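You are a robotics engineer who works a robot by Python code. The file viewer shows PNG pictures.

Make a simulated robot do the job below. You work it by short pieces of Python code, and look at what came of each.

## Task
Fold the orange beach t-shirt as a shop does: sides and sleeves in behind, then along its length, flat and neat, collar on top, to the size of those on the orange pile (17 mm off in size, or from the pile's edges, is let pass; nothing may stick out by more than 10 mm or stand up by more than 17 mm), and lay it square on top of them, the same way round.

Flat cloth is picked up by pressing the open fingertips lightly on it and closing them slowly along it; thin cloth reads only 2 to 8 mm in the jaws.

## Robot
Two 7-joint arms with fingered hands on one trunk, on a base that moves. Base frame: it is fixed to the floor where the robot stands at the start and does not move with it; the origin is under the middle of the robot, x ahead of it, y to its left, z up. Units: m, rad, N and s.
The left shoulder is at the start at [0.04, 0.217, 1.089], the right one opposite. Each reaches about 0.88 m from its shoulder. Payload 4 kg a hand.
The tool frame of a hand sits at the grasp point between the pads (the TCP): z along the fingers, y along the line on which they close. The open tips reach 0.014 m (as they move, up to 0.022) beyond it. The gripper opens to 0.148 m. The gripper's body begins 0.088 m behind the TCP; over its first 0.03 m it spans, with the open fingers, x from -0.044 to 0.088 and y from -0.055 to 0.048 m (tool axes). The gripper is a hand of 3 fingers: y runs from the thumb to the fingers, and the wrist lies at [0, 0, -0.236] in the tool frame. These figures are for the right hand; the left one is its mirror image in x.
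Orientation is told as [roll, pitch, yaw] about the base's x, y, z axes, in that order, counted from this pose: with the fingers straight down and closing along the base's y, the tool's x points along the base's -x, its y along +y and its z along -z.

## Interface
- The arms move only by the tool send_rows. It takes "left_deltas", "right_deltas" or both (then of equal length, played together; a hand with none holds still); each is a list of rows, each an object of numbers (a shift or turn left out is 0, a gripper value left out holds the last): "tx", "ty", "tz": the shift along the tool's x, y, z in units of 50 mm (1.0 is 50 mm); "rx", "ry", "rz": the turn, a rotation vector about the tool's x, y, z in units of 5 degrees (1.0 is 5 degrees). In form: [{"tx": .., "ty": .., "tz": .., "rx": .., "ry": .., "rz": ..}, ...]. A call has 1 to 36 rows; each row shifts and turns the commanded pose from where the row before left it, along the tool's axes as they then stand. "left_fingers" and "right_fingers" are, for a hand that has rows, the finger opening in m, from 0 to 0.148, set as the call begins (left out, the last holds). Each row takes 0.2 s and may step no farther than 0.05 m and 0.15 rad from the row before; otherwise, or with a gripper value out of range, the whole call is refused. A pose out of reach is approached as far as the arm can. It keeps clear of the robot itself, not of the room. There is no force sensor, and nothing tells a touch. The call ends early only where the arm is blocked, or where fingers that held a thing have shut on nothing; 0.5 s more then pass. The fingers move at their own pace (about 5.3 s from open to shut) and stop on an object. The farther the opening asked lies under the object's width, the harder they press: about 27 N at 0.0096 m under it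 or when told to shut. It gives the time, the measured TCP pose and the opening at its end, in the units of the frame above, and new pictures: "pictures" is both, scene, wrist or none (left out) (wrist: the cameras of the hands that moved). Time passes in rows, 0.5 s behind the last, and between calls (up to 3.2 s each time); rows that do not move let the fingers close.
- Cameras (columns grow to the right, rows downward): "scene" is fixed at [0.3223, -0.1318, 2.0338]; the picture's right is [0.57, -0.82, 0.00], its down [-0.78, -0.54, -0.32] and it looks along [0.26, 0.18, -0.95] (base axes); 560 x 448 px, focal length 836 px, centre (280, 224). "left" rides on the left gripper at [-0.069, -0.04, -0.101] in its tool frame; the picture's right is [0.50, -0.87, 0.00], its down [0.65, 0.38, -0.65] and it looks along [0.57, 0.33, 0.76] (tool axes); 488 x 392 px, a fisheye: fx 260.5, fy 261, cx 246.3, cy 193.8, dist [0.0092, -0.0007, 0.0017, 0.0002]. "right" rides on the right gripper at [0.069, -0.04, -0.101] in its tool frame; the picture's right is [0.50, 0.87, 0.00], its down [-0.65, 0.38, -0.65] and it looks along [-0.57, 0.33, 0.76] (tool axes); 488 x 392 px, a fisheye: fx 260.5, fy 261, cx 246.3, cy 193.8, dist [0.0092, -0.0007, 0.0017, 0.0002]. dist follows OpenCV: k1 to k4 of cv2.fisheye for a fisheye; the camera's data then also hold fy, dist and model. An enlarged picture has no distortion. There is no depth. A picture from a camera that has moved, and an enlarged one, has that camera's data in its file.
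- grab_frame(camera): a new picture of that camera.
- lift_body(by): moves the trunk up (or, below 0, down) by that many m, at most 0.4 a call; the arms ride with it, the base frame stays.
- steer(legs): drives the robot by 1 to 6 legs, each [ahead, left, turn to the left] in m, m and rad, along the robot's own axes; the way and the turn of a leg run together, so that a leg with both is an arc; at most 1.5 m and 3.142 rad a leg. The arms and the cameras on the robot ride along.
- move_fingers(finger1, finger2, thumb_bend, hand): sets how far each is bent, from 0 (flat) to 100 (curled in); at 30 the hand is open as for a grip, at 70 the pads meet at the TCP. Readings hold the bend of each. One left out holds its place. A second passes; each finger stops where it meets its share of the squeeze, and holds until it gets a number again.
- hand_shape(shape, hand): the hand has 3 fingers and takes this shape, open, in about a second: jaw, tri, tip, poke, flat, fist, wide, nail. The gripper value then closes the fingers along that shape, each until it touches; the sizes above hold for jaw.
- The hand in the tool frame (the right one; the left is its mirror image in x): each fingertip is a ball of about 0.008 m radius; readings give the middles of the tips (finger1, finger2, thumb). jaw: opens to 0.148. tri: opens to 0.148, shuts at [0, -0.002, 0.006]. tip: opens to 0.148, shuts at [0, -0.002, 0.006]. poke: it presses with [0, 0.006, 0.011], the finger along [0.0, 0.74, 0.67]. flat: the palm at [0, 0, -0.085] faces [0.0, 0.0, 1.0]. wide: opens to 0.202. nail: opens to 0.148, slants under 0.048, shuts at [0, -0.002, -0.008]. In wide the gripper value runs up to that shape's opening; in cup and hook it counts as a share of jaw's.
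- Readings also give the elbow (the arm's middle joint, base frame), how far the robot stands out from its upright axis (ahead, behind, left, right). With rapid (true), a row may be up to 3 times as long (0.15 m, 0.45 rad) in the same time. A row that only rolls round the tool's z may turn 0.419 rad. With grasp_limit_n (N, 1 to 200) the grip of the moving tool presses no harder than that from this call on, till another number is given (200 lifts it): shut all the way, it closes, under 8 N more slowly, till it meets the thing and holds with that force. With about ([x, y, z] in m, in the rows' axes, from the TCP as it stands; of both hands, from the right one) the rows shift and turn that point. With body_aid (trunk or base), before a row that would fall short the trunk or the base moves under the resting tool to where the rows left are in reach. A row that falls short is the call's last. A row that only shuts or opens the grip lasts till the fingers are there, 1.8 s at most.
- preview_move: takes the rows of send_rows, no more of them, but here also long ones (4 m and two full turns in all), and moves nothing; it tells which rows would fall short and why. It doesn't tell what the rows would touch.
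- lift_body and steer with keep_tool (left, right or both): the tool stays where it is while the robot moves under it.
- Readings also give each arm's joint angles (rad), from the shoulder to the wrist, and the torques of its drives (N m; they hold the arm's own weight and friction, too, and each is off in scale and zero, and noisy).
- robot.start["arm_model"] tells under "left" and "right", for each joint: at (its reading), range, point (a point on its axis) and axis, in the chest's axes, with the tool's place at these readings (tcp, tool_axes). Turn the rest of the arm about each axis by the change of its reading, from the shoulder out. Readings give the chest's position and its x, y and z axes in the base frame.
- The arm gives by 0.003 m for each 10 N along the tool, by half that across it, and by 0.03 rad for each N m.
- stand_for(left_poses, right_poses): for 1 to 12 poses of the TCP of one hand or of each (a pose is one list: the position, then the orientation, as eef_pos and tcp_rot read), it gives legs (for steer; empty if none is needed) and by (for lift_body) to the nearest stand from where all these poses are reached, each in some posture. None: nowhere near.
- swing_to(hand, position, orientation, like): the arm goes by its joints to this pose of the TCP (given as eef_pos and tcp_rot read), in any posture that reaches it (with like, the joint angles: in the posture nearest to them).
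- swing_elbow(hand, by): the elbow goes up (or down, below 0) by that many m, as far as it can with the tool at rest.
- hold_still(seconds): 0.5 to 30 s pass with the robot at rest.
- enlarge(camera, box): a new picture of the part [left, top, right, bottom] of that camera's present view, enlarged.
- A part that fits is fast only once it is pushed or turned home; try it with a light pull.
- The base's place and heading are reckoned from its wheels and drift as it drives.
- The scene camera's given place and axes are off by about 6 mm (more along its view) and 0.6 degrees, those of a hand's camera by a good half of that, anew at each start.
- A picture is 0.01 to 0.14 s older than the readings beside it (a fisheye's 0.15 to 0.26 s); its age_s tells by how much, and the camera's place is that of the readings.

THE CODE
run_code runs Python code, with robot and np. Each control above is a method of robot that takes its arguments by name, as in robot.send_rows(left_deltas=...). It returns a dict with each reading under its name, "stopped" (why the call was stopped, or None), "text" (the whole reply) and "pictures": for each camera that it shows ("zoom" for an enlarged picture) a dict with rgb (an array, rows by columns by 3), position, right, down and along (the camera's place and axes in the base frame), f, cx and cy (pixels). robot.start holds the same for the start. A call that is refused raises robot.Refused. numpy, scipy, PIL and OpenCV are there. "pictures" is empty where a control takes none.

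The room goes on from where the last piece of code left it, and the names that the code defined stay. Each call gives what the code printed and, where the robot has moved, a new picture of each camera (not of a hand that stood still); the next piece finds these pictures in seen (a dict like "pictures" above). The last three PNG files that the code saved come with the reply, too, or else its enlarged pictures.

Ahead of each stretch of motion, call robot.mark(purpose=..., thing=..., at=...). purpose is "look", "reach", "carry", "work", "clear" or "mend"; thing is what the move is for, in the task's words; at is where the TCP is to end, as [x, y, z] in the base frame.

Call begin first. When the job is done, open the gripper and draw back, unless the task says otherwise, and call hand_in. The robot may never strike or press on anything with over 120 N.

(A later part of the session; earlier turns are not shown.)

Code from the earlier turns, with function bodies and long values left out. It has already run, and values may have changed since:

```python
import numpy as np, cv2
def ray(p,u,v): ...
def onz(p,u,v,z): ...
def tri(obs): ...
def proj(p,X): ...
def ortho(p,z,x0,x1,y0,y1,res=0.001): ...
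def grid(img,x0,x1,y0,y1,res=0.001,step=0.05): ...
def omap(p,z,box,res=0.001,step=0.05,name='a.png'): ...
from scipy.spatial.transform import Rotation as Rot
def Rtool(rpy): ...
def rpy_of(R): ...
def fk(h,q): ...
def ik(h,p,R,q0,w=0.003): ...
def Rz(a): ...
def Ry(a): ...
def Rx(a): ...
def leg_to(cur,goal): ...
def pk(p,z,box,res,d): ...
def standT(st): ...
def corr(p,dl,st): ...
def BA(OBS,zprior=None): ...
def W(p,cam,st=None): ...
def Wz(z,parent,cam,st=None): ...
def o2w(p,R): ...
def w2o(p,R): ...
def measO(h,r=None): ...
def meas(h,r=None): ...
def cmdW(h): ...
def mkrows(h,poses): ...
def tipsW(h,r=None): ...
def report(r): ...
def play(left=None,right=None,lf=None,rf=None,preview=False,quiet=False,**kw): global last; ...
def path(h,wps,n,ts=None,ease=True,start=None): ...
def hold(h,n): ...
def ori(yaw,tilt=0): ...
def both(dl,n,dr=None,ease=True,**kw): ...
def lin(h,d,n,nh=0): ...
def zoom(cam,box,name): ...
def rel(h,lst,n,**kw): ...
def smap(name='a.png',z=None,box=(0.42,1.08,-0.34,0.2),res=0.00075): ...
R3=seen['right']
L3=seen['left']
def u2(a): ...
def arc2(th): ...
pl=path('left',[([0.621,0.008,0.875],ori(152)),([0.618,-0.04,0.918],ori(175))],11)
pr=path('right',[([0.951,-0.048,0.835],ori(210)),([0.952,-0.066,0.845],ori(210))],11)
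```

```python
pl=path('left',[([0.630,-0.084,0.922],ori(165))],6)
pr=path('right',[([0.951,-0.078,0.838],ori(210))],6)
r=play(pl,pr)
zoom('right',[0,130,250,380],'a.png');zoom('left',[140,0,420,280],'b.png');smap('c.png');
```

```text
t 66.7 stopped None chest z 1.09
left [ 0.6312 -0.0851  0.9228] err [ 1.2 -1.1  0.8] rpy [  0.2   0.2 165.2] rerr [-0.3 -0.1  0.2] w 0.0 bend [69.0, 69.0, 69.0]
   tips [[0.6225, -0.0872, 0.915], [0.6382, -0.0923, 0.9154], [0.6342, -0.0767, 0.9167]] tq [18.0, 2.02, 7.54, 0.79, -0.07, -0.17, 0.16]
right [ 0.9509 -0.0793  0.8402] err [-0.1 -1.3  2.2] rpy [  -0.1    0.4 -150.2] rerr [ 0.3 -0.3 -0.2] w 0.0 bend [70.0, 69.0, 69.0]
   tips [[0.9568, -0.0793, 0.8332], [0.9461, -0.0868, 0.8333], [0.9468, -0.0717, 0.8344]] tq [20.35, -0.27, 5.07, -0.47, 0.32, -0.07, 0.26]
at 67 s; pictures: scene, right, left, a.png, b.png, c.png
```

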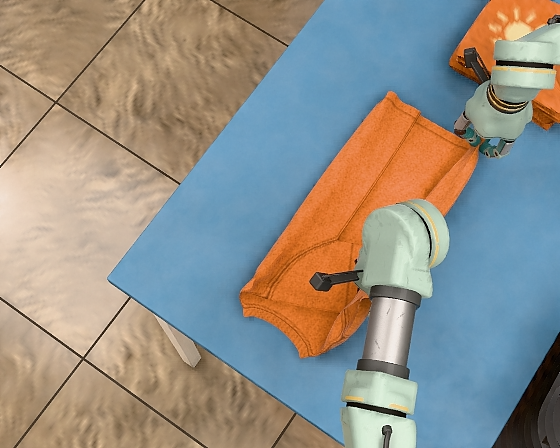

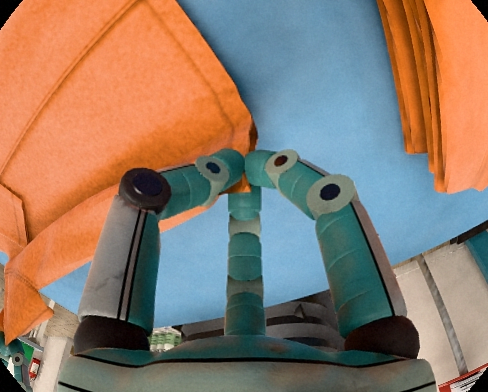

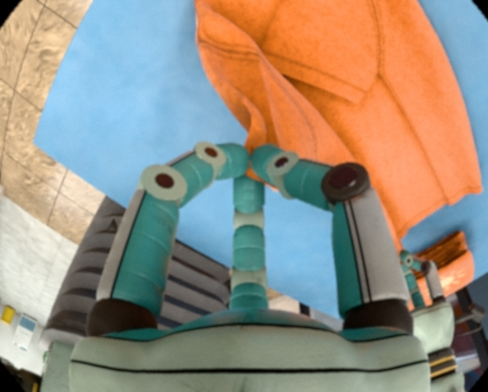

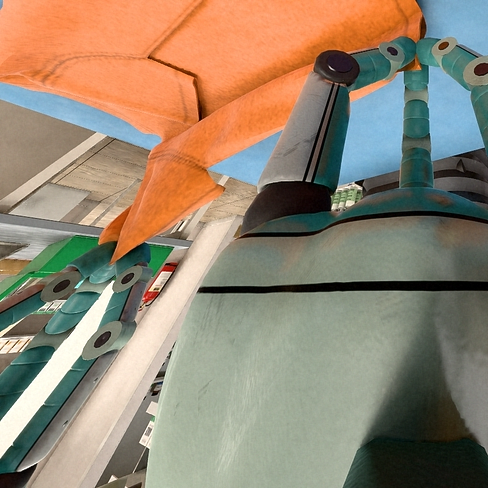

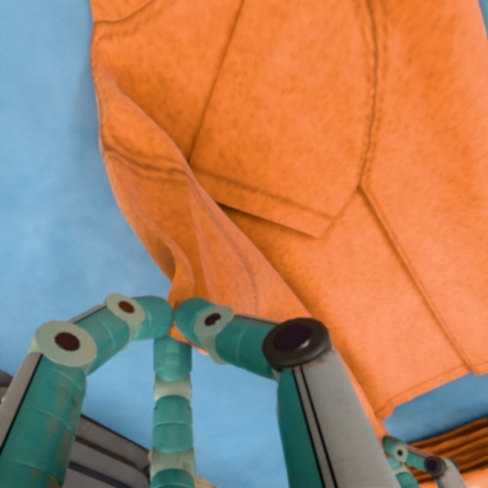

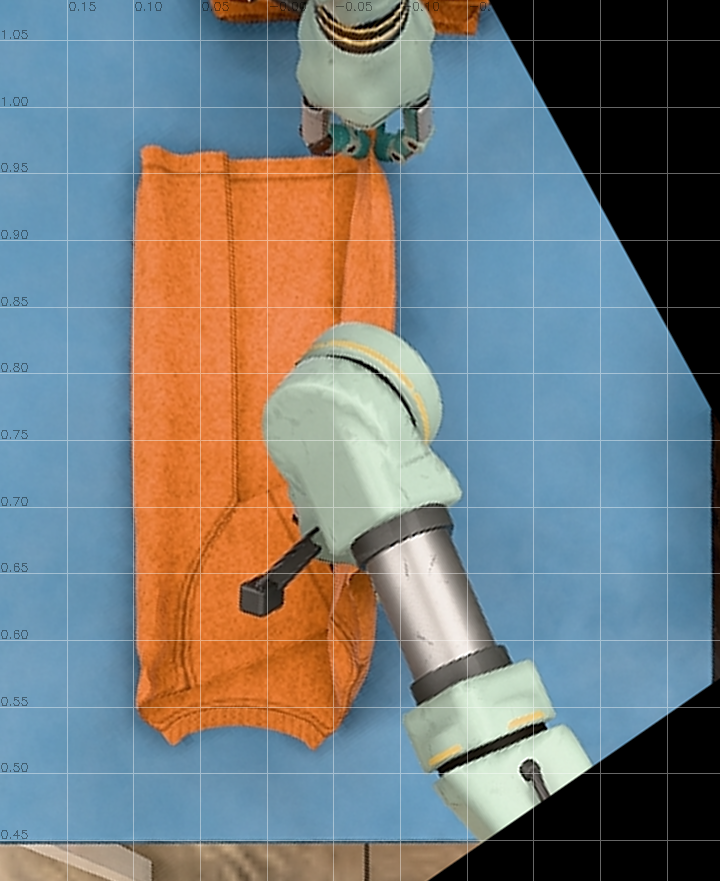

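```python
pl=path('left',[([0.627,-0.125,0.917],ori(168)),([0.626,-0.162,0.898],ori(172))],8)
pr=path('right',[([0.951,-0.095,0.837],ori(210)),([0.951,-0.110,0.830],ori(210))],8)
r=play(pl,pr)
zoom('right',[0,130,250,380],'a.png');zoom('left',[140,0,420,280],'b.png');smap('c.png');
```

```text
t 69.1 stopped None chest z 1.09
left [ 0.6273 -0.1637  0.8993] err [ 1.3 -1.7  1.3] rpy [  0.2   0.  172.1] rerr [-0.2  0.   0.1] w 0.0 bend [69.0, 69.0, 69.0]
   tips [[0.6196, -0.1678, 0.8926], [0.6344, -0.1702, 0.8918], [0.6294, -0.155, 0.8932]] tq [15.82, 2.13, 6.58, 1.65, -0.1, -0.07, 0.28]
right [ 0.9506 -0.1107  0.8317] err [-0.4 -0.7  1.7] rpy [  -0.1    0.4 -150.2] rerr [ 0.3 -0.3 -0.2] w 0.0 bend [70.0, 69.0, 69.0]
   tips [[0.9564, -0.1107, 0.8247], [0.9457, -0.1182, 0.8248], [0.9464, -0.1031, 0.8259]] tq [19.24, 0.48, 4.83, -0.12, 0.33, -0.11, 0.22]
at 70 s; pictures: scene, right, left, a.png, b.png, c.png
```

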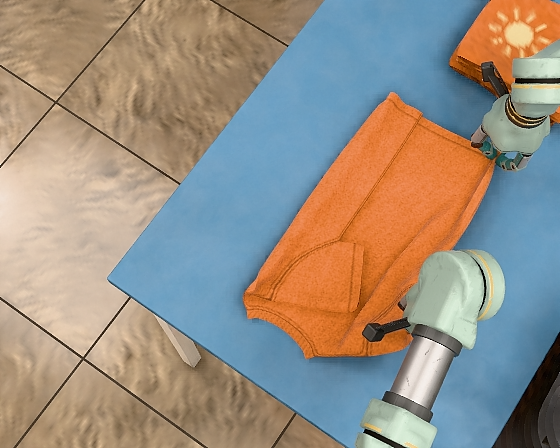

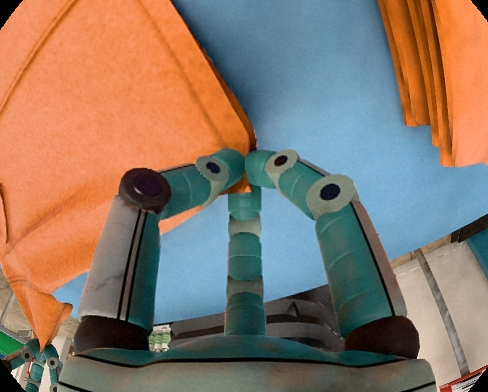

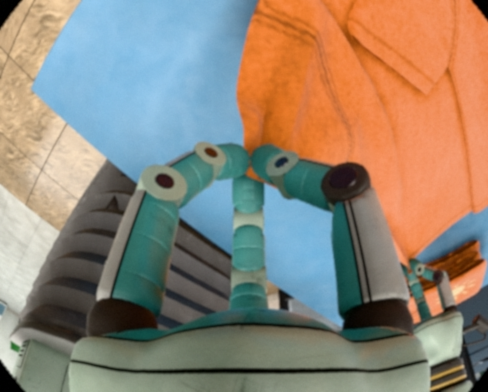

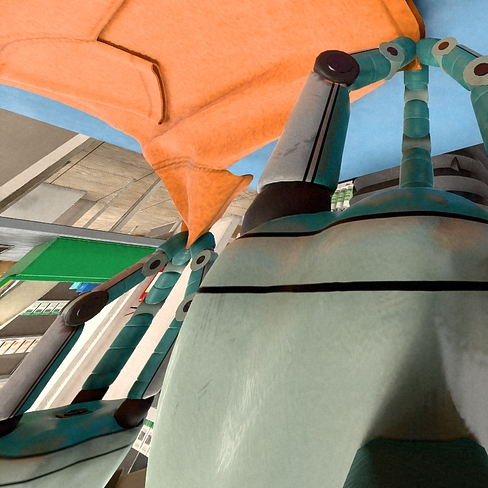

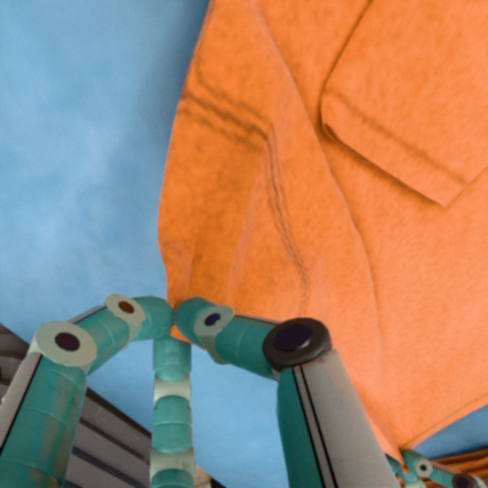

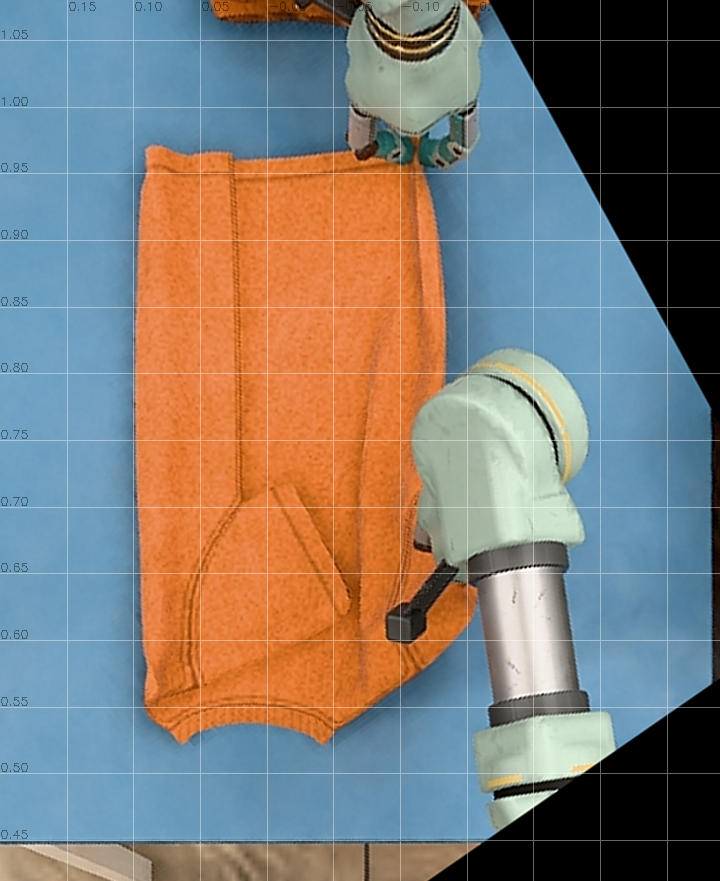

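```python
robot.mark(purpose='work',thing='orange beach t-shirt',at=list(w2o([0.95,-0.052,0.808],np.eye(3))[0]))
def arc3(th):
    k=(th-54)/(171-54);t=np.radians(th)
    L=0.135-0.004*k
    pl=np.array([0.626+0.004*k,-0.083-L*np.cos(t),0.789+L*np.sin(t)+0.006*k])
    t2=np.radians(56.6+(146-56.6)*k);L2=0.049-0.011*k*k
    pr=np.array([0.951,-0.083-L2*np.cos(t2),0.789+L2*np.sin(t2)])
    return (pl,ori(172-32*k)),(pr,ori(210))
u=np.arange(1,17)/16;u=0.5*u+0.5*(3*u*u-2*u**3)
A=[arc3(54+117*t) for t in u]
r=play([a[0] for a in A],[a[1] for a in A])
zoom('right',[0,130,250,380],'a.png');zoom('scene',[360,110,500,250],'b.png');smap('c.png');
```

```text
t 73.7 stopped None chest z 1.09
left [0.6315 0.0454 0.8161] err [ 1.5 -1.   0.6] rpy [  0.   -0.2 140.1] rerr [0.1 0.1 0.1] w 0.0 bend [69.0, 69.0, 69.0]
   tips [[0.6228, 0.0461, 0.8094], [0.635, 0.0369, 0.809], [0.6379, 0.0517, 0.81]] tq [21.04, 1.46, 4.97, 1.61, -0.12, -0.19, 0.24]
right [ 0.9507 -0.0525  0.8116] err [-0.3 -1.   1.4] rpy [  -0.1    0.3 -150.2] rerr [ 0.2 -0.2 -0.2] w 0.0 bend [70.0, 69.0, 69.0]
   tips [[0.9565, -0.0525, 0.8046], [0.9459, -0.06, 0.8048], [0.9466, -0.045, 0.8058]] tq [21.8, -0.2, 5.15, -0.56, 0.35, -0.05, 0.22]
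at 74 s; pictures: scene, right, left, a.png, b.png, c.png
```

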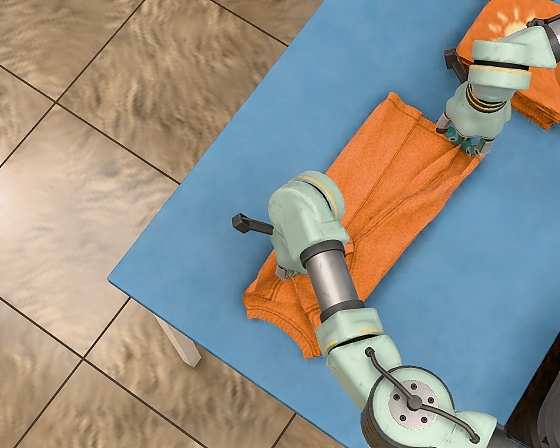

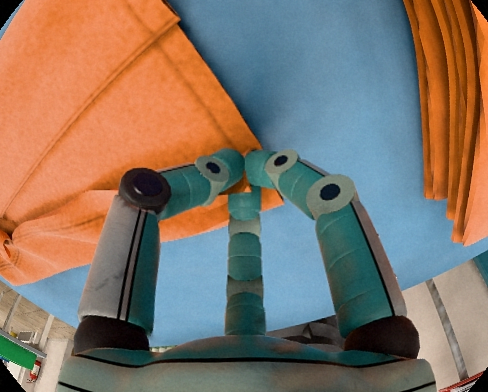

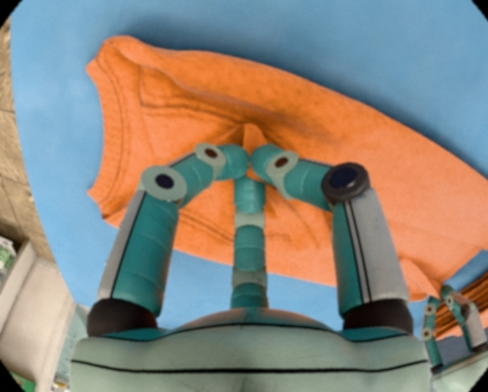

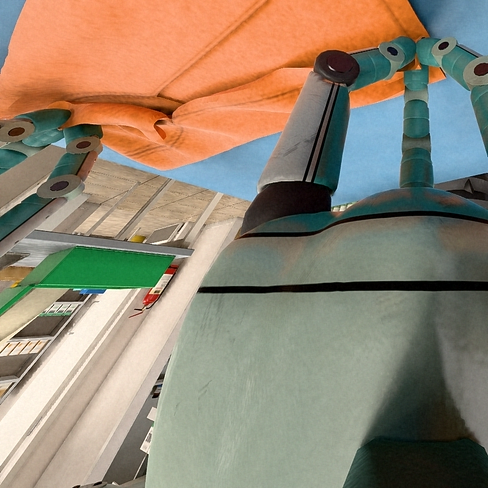

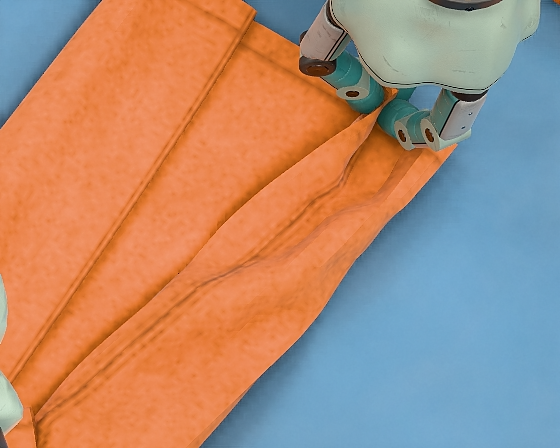

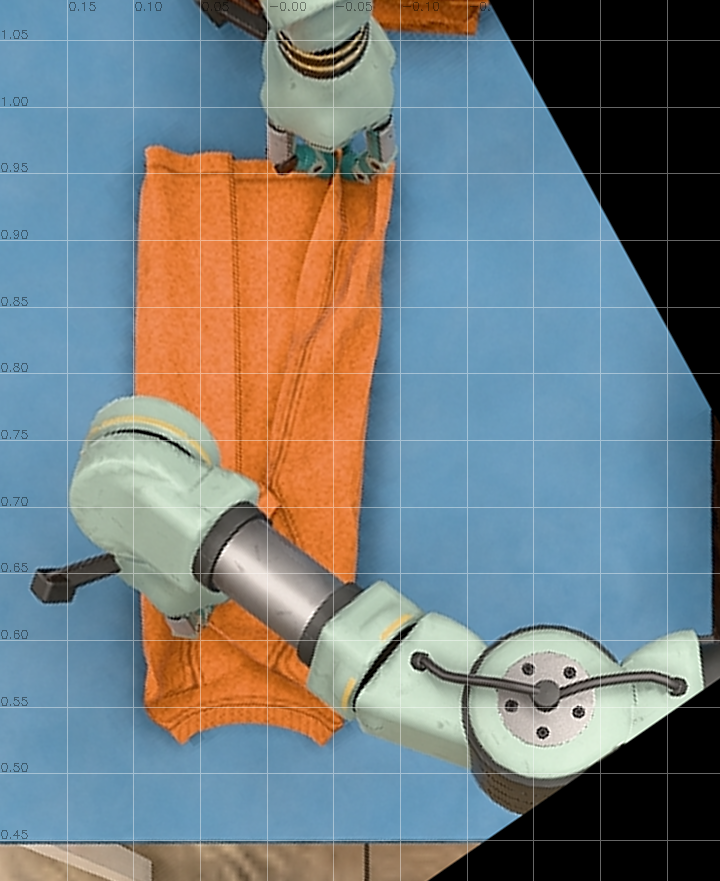

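```python
robot.mark(purpose='mend',thing='orange beach t-shirt',at=list(w2o([0.95,-0.032,0.808],np.eye(3))[0]))
pl=path('left',[([0.625,0.005,0.858],ori(146)),([0.621,-0.05,0.893],ori(154)),([0.620,-0.098,0.901],ori(160))],12)
pr=path('right',[([0.951,-0.052,0.825],ori(210)),([0.951,-0.064,0.84],ori(210)),([0.951,-0.08,0.845],ori(210))],12)
r=play(pl,pr)
zoom('right',[0,130,250,380],'a.png');zoom('left',[140,0,420,280],'b.png');smap('c.png');
```

```text
t 76.6 stopped None chest z 1.0889
left [ 0.6201 -0.1003  0.9026] err [ 0.1 -2.3  1.6] rpy [  0.    0.1 160.1] rerr [-0.  -0.1  0.1] w 0.0 bend [69.0, 69.0, 69.0]
   tips [[0.6117, -0.1027, 0.8959], [0.6263, -0.1071, 0.8955], [0.6239, -0.0922, 0.8965]] tq [16.91, 1.12, 6.65, 1.33, -0.27, -0.22, 0.28]
right [ 0.9504 -0.0807  0.8471] err [-0.6 -0.7  2.1] rpy [  -0.1    0.4 -150.2] rerr [ 0.3 -0.3 -0.2] w 0.0 bend [70.0, 69.0, 69.0]
   tips [[0.9563, -0.0807, 0.8401], [0.9456, -0.0882, 0.8402], [0.9463, -0.0732, 0.8413]] tq [21.33, -0.02, 5.1, -0.69, 0.4, 0.01, 0.19]
at 77 s; pictures: scene, right, left, a.png, b.png, c.png
```

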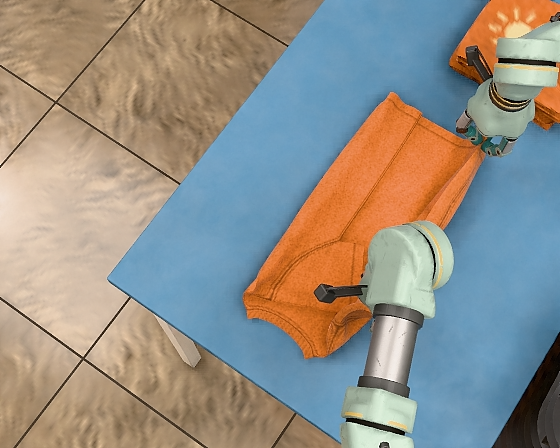

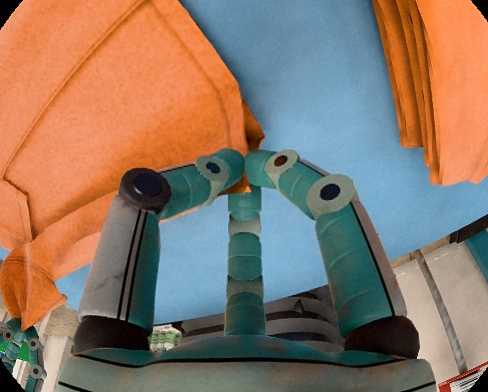

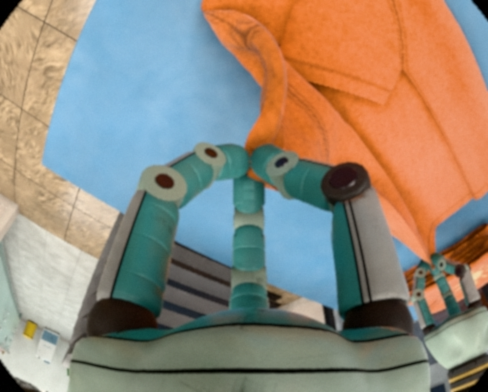

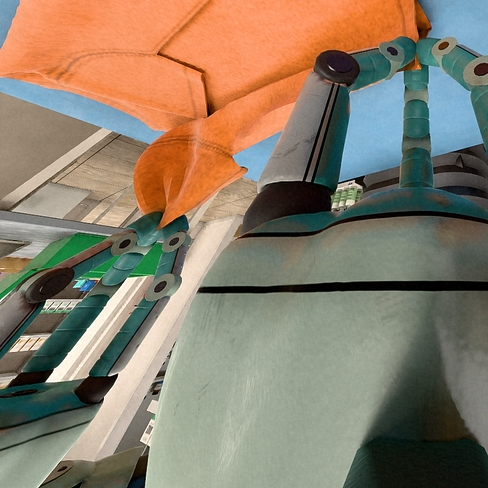

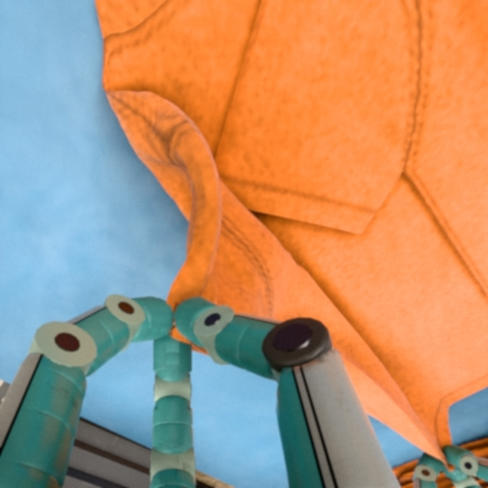

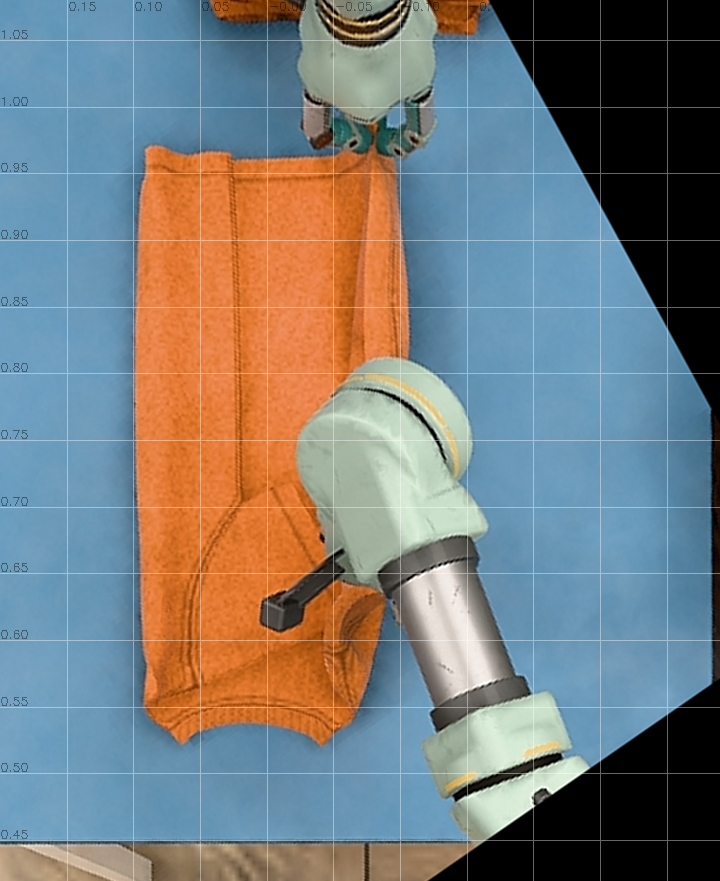

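```python
pl=path('left',[([0.626,-0.16,0.885],ori(170)),([0.630,-0.205,0.845],ori(178)),([0.631,-0.226,0.808],ori(182))],12)
pr=path('right',[([0.951,-0.108,0.834],ori(210)),([0.951,-0.126,0.817],ori(210)),([0.951,-0.134,0.803],ori(210))],12)
r=play(pl,pr)
zoom('right',[0,130,250,380],'a.png');zoom('left',[140,0,420,280],'b.png');smap('c.png');
```

```text
t 80.5 stopped None chest z 1.0889
left [ 0.6323 -0.2273  0.8087] err [ 1.3 -1.3  0.7] rpy [   0.2   -0.1 -178. ] rerr [-0.2  0.1 -0. ] w 0.0 bend [69.0, 69.0, 69.0]
   tips [[0.6241, -0.2335, 0.8016], [0.6396, -0.2331, 0.8009], [0.6328, -0.2184, 0.8026]] tq [13.55, 1.58, 6.42, 2.25, -0.22, -0.33, 0.02]
right [ 0.9512 -0.1343  0.8046] err [ 0.2 -0.3  1.6] rpy [   0.     0.3 -150.2] rerr [ 0.1 -0.2 -0.2] w 0.0 bend [70.0, 69.0, 69.0]
   tips [[0.957, -0.1343, 0.7976], [0.9463, -0.1418, 0.7978], [0.947, -0.1268, 0.7988]] tq [19.23, 0.29, 4.82, 0.19, 0.37, -0.02, 0.21]
at 81 s; pictures: scene, right, left, a.png, b.png, c.png
```

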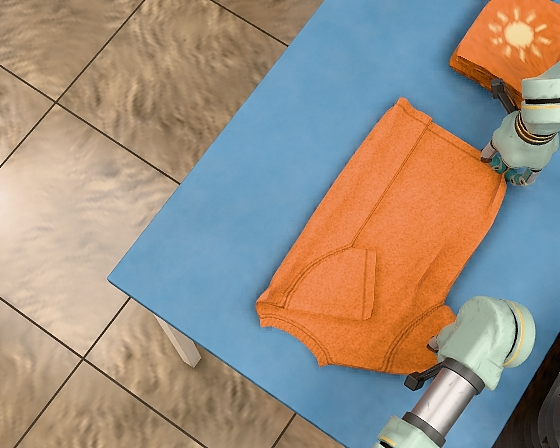

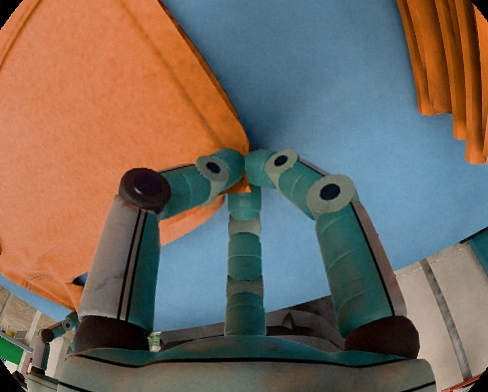

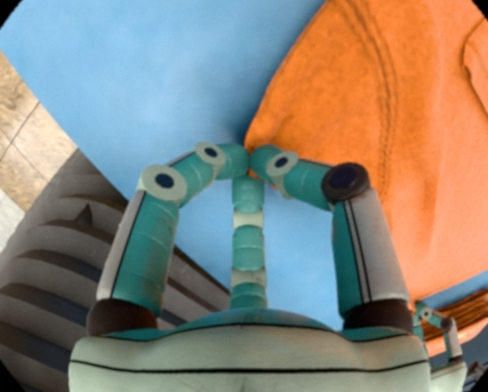

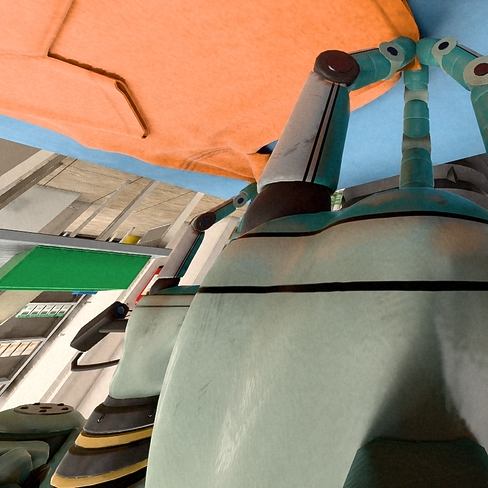

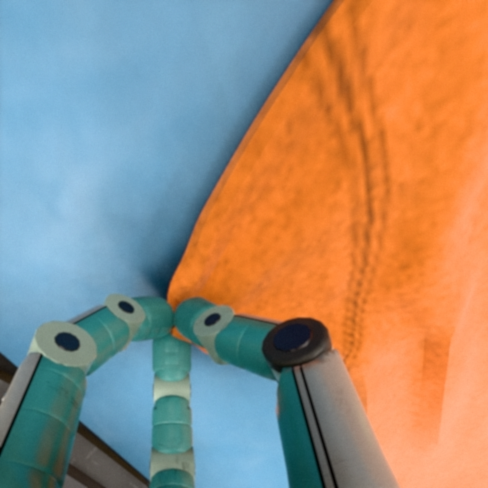

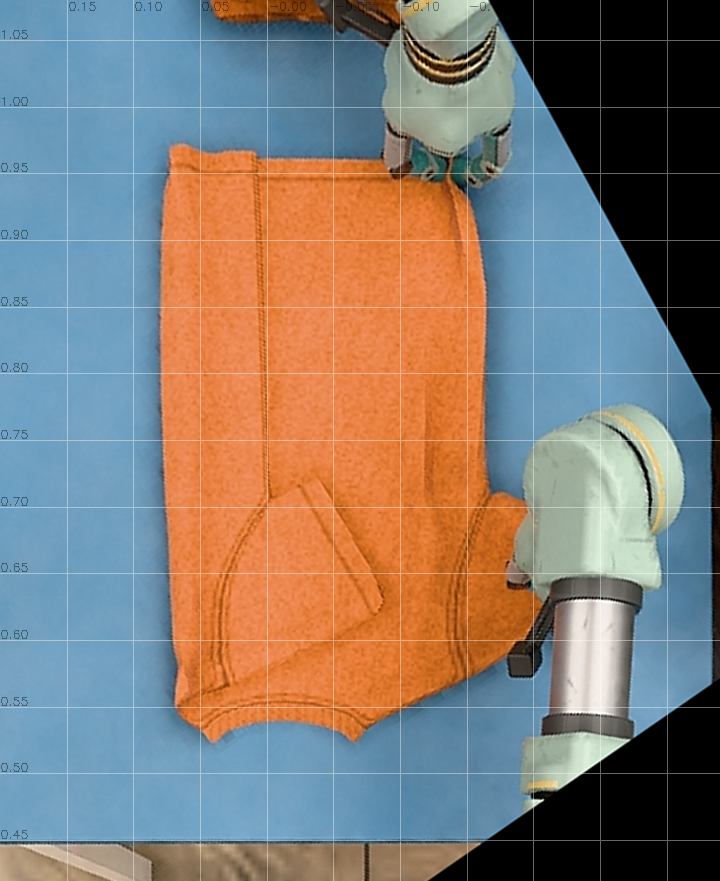

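```python
robot.mark(purpose='work',thing='orange beach t-shirt',at=list(w2o([0.95,-0.055,0.808],np.eye(3))[0]))
pl=path('left',[([0.629,-0.19,0.85],ori(174)),([0.626,-0.12,0.88],ori(162)),([0.625,-0.06,0.868],ori(150)),([0.625,-0.022,0.838],ori(144))],18)
pr=path('right',[([0.952,-0.122,0.816],ori(210)),([0.952,-0.10,0.825],ori(210)),([0.952,-0.082,0.823],ori(210)),([0.952,-0.068,0.816],ori(210))],18)
r=play(pl,pr)
zoom('right',[0,130,250,380],'a.png');zoom('scene',[370,120,510,260],'b.png');smap('c.png');
```

```text
t 84.6 stopped None chest z 1.0889
left [ 0.6262 -0.0227  0.8387] err [ 1.2 -0.7  0.7] rpy [ -0.1   0.  144.2] rerr [ 0.1 -0.1  0.2] w 0.0 bend [69.0, 69.0, 69.0]
   tips [[0.6172, -0.0227, 0.8315], [0.63, -0.0312, 0.831], [0.6321, -0.0159, 0.8326]] tq [18.86, 1.29, 6.98, 0.7, -0.25, -0.3, 0.1]
right [ 0.9521 -0.0689  0.8174] err [ 0.1 -0.9  1.4] rpy [   0.     0.3 -150.1] rerr [ 0.1 -0.2 -0.1] w 0.0 bend [70.0, 69.0, 69.0]
   tips [[0.9579, -0.0689, 0.8104], [0.9472, -0.0764, 0.8106], [0.9479, -0.0613, 0.8116]] tq [21.21, 0.09, 4.98, -0.6, 0.36, -0.07, 0.2]
at 85 s; pictures: scene, right, left, a.png, b.png, c.png
```

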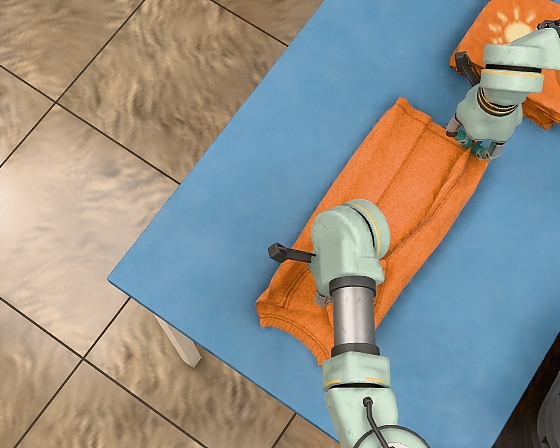

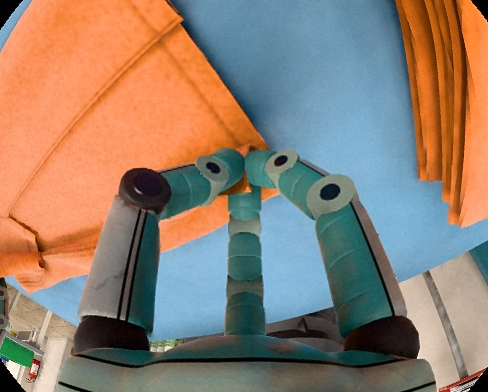

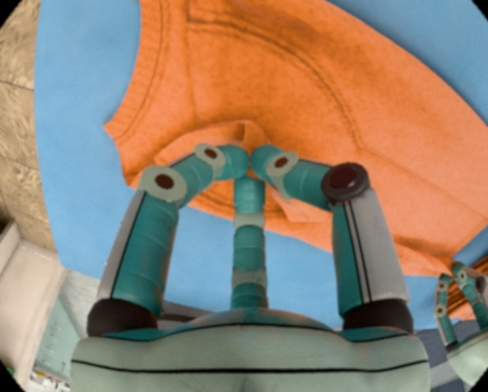

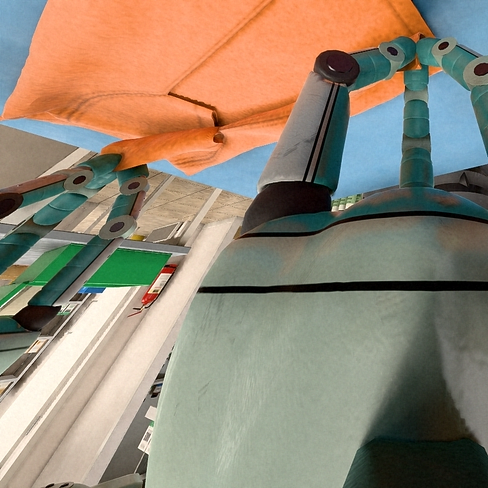

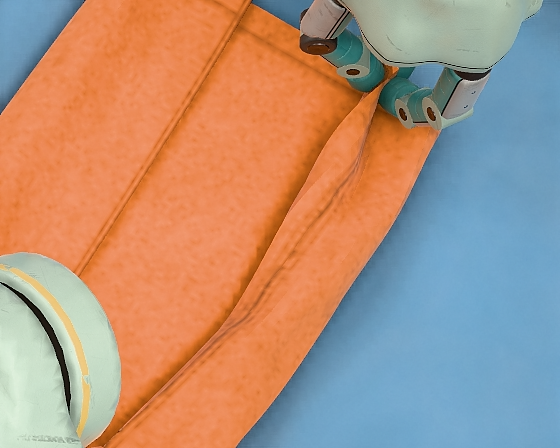

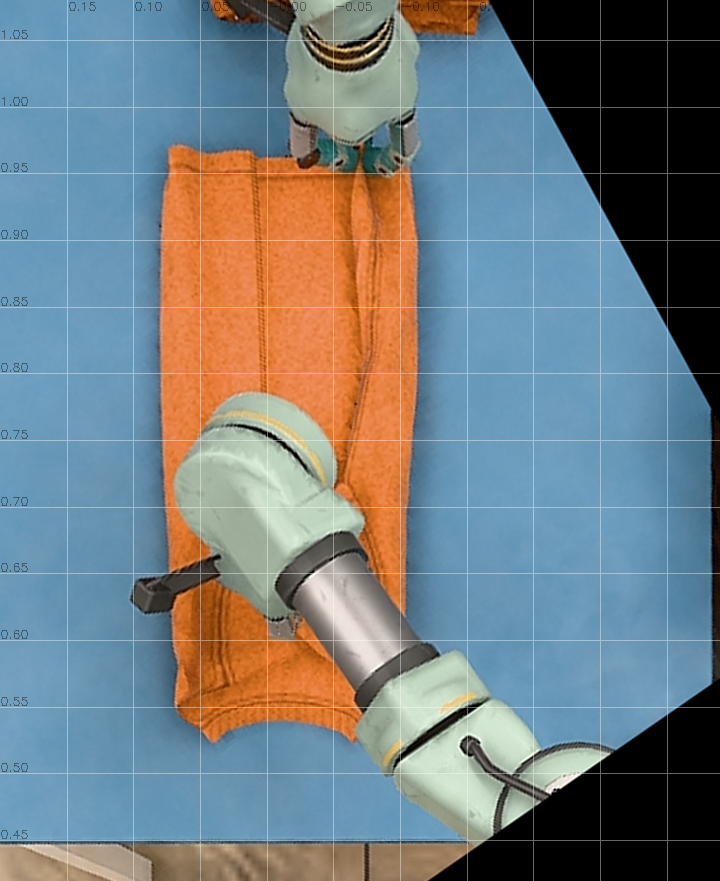

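```python
pl=path('left',[([0.624,-0.006,0.824],ori(143)),([0.623,0.002,0.812],ori(142))],6)
pr=path('right',[([0.952,-0.059,0.811],ori(210)),([0.952,-0.053,0.805],ori(210))],6)
r=play(pl,pr)
zoom('right',[0,130,250,380],'a.png');zoom('scene',[370,120,510,260],'b.png');smap('c.png');
```

```text
t 86.5 stopped None chest z 1.0889
left [0.6246 0.0006 0.8123] err [ 1.6 -1.4  0.3] rpy [ -0.2   0.3 142.1] rerr [-0.  -0.3  0.1] w 0.0 bend [69.0, 69.0, 69.0]
   tips [[0.6156, 0.0009, 0.805], [0.6281, -0.0081, 0.8046], [0.6307, 0.0071, 0.8062]] tq [18.87, 2.15, 6.93, 0.45, -0.25, -0.41, 0.26]
right [ 0.952  -0.0533  0.807 ] err [ 0.  -0.3  2. ] rpy [   0.     0.3 -150.2] rerr [ 0.1 -0.2 -0.2] w 0.0 bend [70.0, 69.0, 69.0]
   tips [[0.9578, -0.0533, 0.8], [0.9471, -0.0608, 0.8002], [0.9479, -0.0458, 0.8012]] tq [21.29, 0.53, 5.13, -0.25, 0.27, -0.12, 0.24]
at 86 s; pictures: scene, right, left, a.png, b.png, c.png
```

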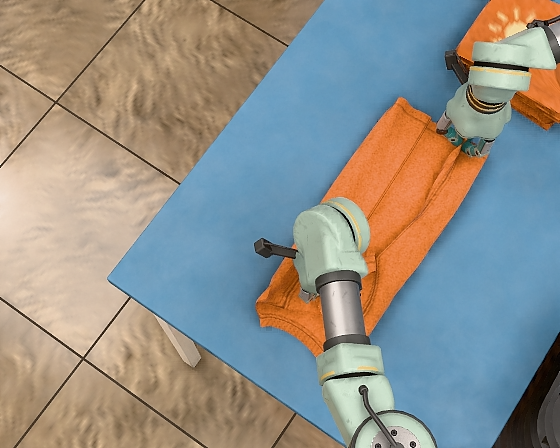

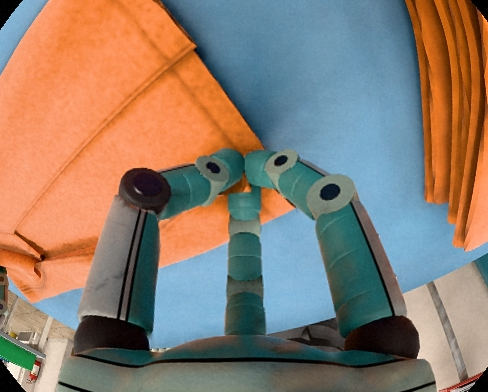

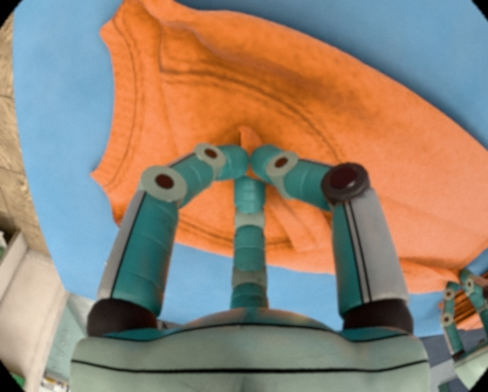

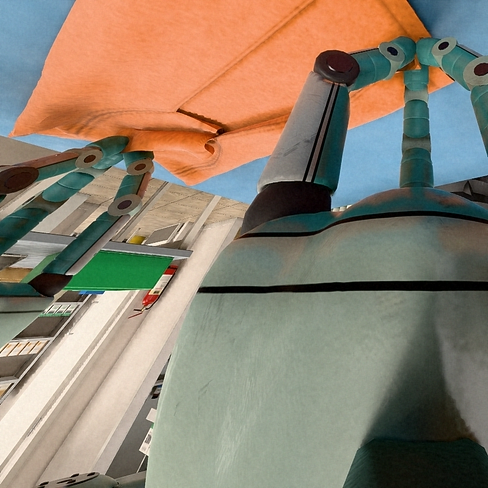

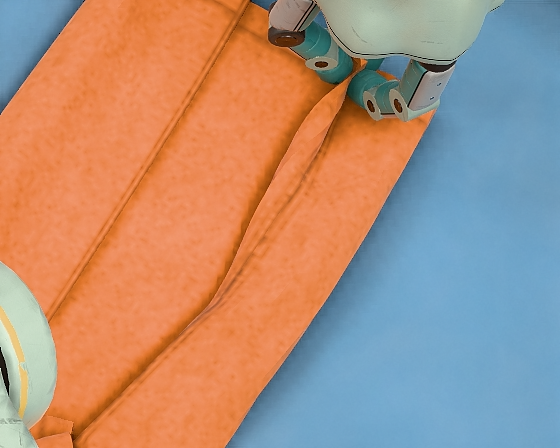

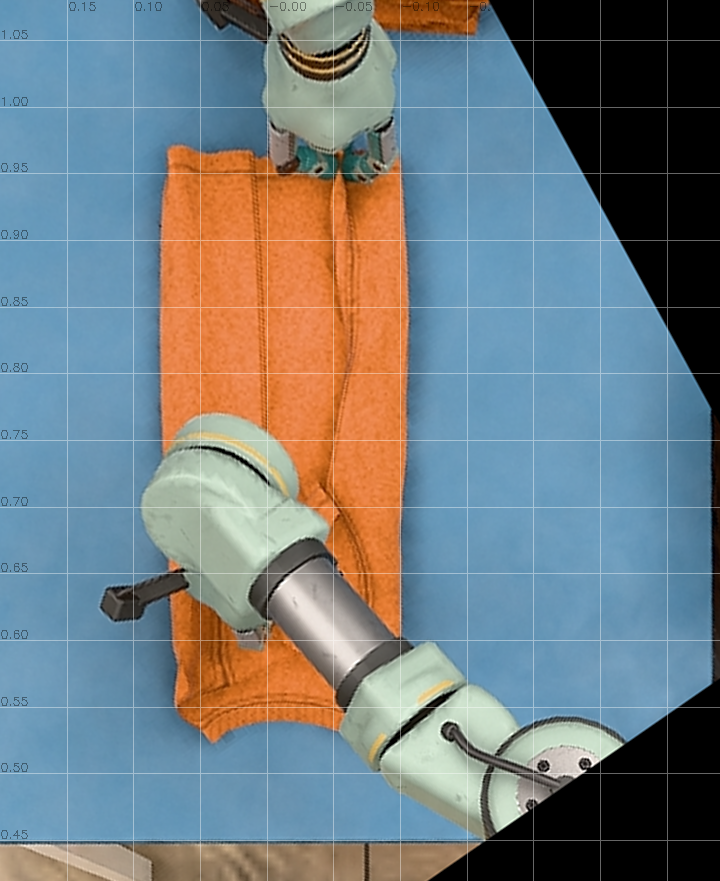

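```python
robot.mark(purpose='clear',thing='orange beach t-shirt',at=list(w2o([0.96,0.0,0.88],np.eye(3))[0]))
r=play(lin('left',[0.0,0.026,0.0],7,1),lin('right',[0.003,0.022,0.0],7,1),0.044,0.044,quiet=True)
pL=cmdW('left')[0];pR=cmdW('right')[0]
pl=path('left',[(pL+[0,0.012,0.03],ori(142)),([0.66,-0.02,0.90],ori(135)),([0.76,-0.15,0.92],ori(120))],14,ts=[0.25,0.55,1])
pr=path('right',[(pR+[0,0.012,0.03],ori(210)),([0.96,0.02,0.875],ori(200)),([0.965,0.055,0.885],ori(180))],14,ts=[0.25,0.6,1])
robot.mark(purpose='reach',thing='orange beach t-shirt',at=list(w2o([0.965,0.055,0.885],np.eye(3))[0]))
r=play(pl,pr)
smap('a.png');zoom('scene',[240,220,400,380],'b.png');
print(tri([(W(R3,'right'),281,287),(W(L3,'left'),162,236)]))
```

```text
t 91.8 stopped None chest z 1.089
left [ 0.7619 -0.1507  0.9205] err [ 1.9 -0.7  0.5] rpy [ -0.1   0.2 120.2] rerr [-0.1 -0.2  0.2] w 0.0446 bend [58.0, 58.0, 58.0]
   tips [[0.7359, -0.1359, 0.914], [0.7616, -0.1807, 0.9143], [0.7879, -0.1368, 0.9148]] tq [16.44, 1.57, 7.1, 0.44, -0.01, -0.44, 0.17]
right [0.9652 0.0544 0.8866] err [ 0.2 -0.6  1.6] rpy [  0.2   0.1 180. ] rerr [-0.2 -0.1 -0. ] w 0.044 bend [58.0, 58.0, 58.0]
   tips [[0.9912, 0.0395, 0.8808], [0.9393, 0.0396, 0.8806], [0.9653, 0.0836, 0.8807]] tq [26.32, -0.49, 4.04, -0.98, 0.34, -0.1, 0.22]
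(array([ 0.6821, -0.8476,  0.4644]), [0.0304, 0.0304])
at 92 s; pictures: scene, right, left, a.png, b.png
```

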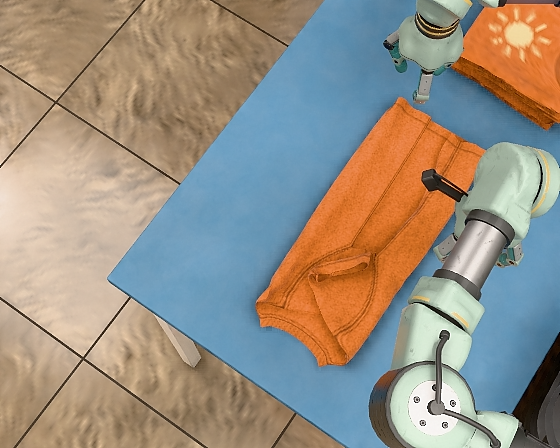

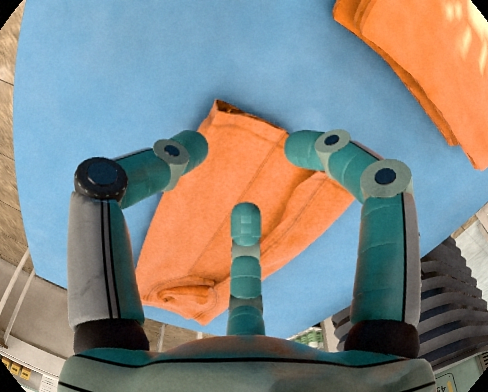

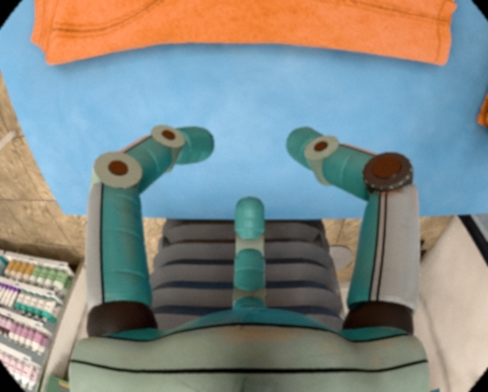

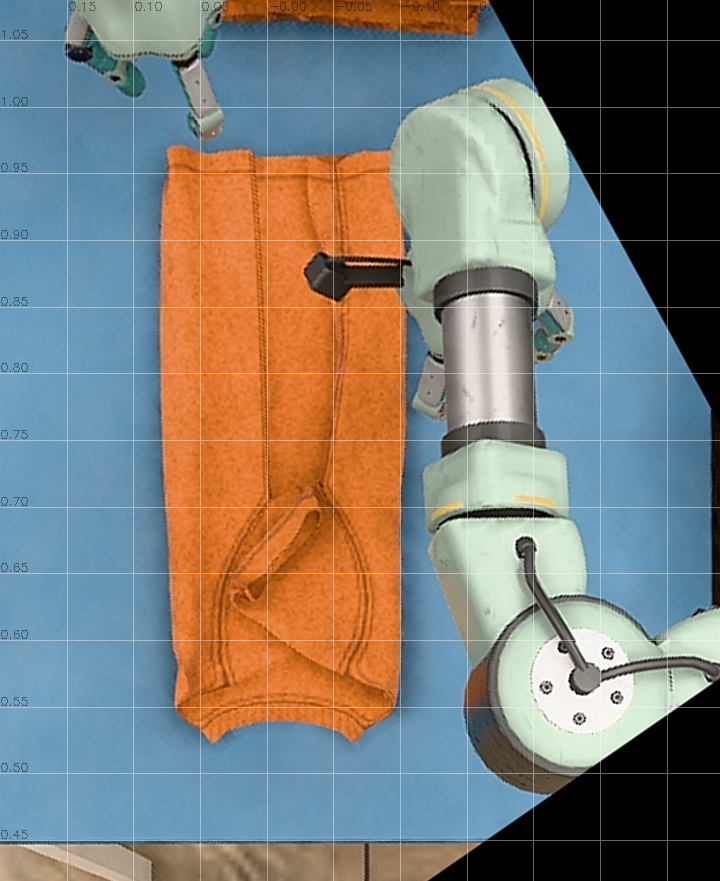

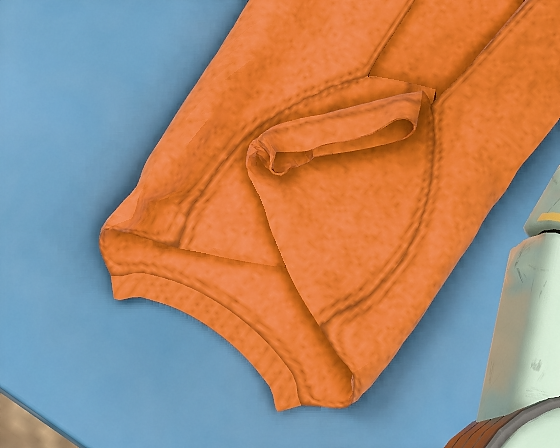

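```python
R4=seen['right'];S4=seen['scene'];L4=seen['left']
Z1=zoom('right',[135,250,235,330],'a.png');Z2=zoom('scene',[295,235,395,315],'b.png');Z3=zoom('right',[200,80,370,230],'c.png')
print(Z1['rgb'].shape,Z2['rgb'].shape)
```

```text
(488, 488, 3) (448, 560, 3)
at 92 s; pictures: a.png, b.png, c.png
```

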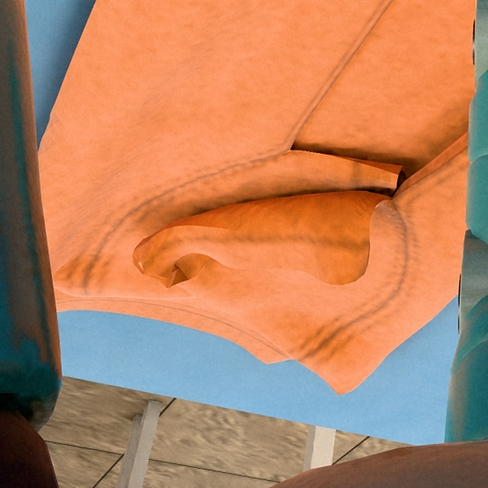

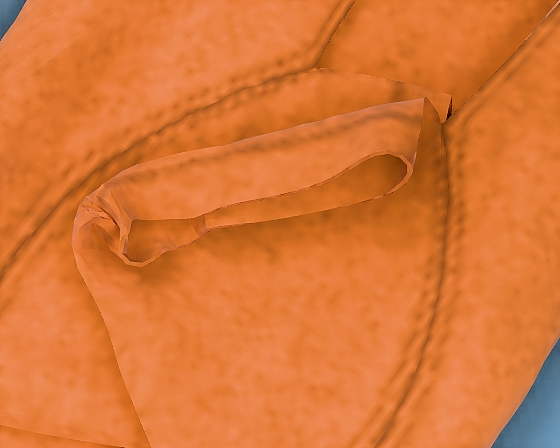

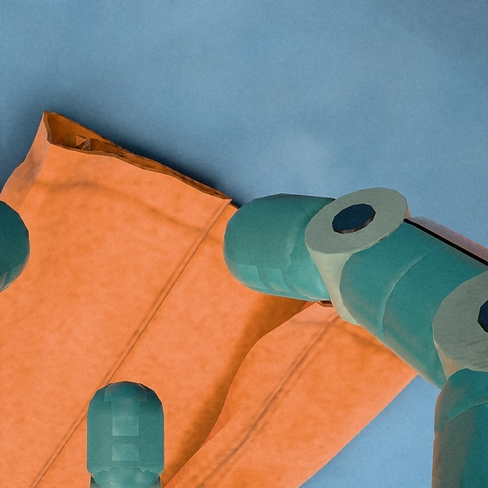

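```python
w1=Wz(Z1,R4,'right');w2=Wz(Z2,S4,'scene')
for n,a,b in [('armpit1',(291,151),(318,68)),('armpit2',(393,197),(444,124)),('cuff low corner',(363,275),(412,168)),('cuff top end',(170,286),(136,265)),('top edge mid',(190,254),(135,219)),('roll top end',(133,255),(80,205)),('underarm bend',(378,204),(424,98)),('slv1 corner',(404,167),(451,95))]:
    print(n,tri([(w1,*a),(w2,*b)]))
```

```text
armpit1 (array([ 0.7054, -0.0033,  0.7833]), [0.0011, 0.0011])
armpit2 (array([ 0.709 , -0.0415,  0.7917]), [0.001, 0.001])
cuff low corner (array([ 0.6878, -0.0422,  0.8105]), [0.0012, 0.0012])
cuff top end (array([0.6253, 0.0071, 0.8004]), [0.0033, 0.0033])
top edge mid (array([0.6384, 0.0105, 0.7942]), [0.0015, 0.0015])
roll top end (array([0.6322, 0.027 , 0.7961]), [0.0008, 0.0008])
underarm bend (array([ 0.7109, -0.0343,  0.7971]), [0.0, 0.0])
slv1 corner (array([ 0.7193, -0.0391,  0.786 ]), [0.0, 0.0])
at 92 s; pictures: none, as the robot has not moved
```

```python
nn=np.array([0.61,0.79,0]);mid=np.array([0.672,-0.005,0])
Rs=Rot.from_rotvec(np.radians(10)*np.array([-0.79,0.61,0])).as_matrix()@ori(82)
def sp(sv,z): return mid+nn*(sv-0.015)+[0,0,z]
robot.mark(purpose='mend',thing='sleeve of the orange beach t-shirt',at=list(w2o(sp(0.04,0.81),np.eye(3))[0]))
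pl=path('left',[(sp(-0.056,0.84),Rs),(sp(-0.042,0.8105),Rs)],12,ts=[0.72,1])
pl+=path('left',[(sp(0.005,0.8095),Rs)],8,ease=False,start=pl[-1])
r=play(pl)
zoom('right',[135,250,235,330],'a.png');zoom('left',[150,70,350,270],'b.png');
```

```text
t 96.5 stopped None chest z 1.0879
left [ 0.6675 -0.0142  0.8102] err [ 1.6 -1.3  0.7] rpy [ 4.7  8.8 82.4] rerr [-0.2 -0.3  0. ] w 0.0446 bend [58.0, 58.0, 58.0]
   tips [[0.6553, 0.0129, 0.8029], [0.6483, -0.038, 0.8093], [0.6958, -0.0202, 0.8023]] tq [20.12, 1.75, 5.34, 0.98, -0.08, -0.24, 0.18]
right [0.9651 0.0544 0.8869] err [ 0.1 -0.6  1.9] rpy [  0.1   0.1 180. ] rerr [-0.1 -0.1 -0. ] w 0.044 bend [58.0, 58.0, 58.0]
   tips [[0.9911, 0.0395, 0.8811], [0.9392, 0.0396, 0.8809], [0.9652, 0.0836, 0.881]] tq [25.82, -0.18, 3.97, -1.43, 0.36, -0.06, 0.2]
at 97 s; pictures: scene, left, a.png, b.png
```

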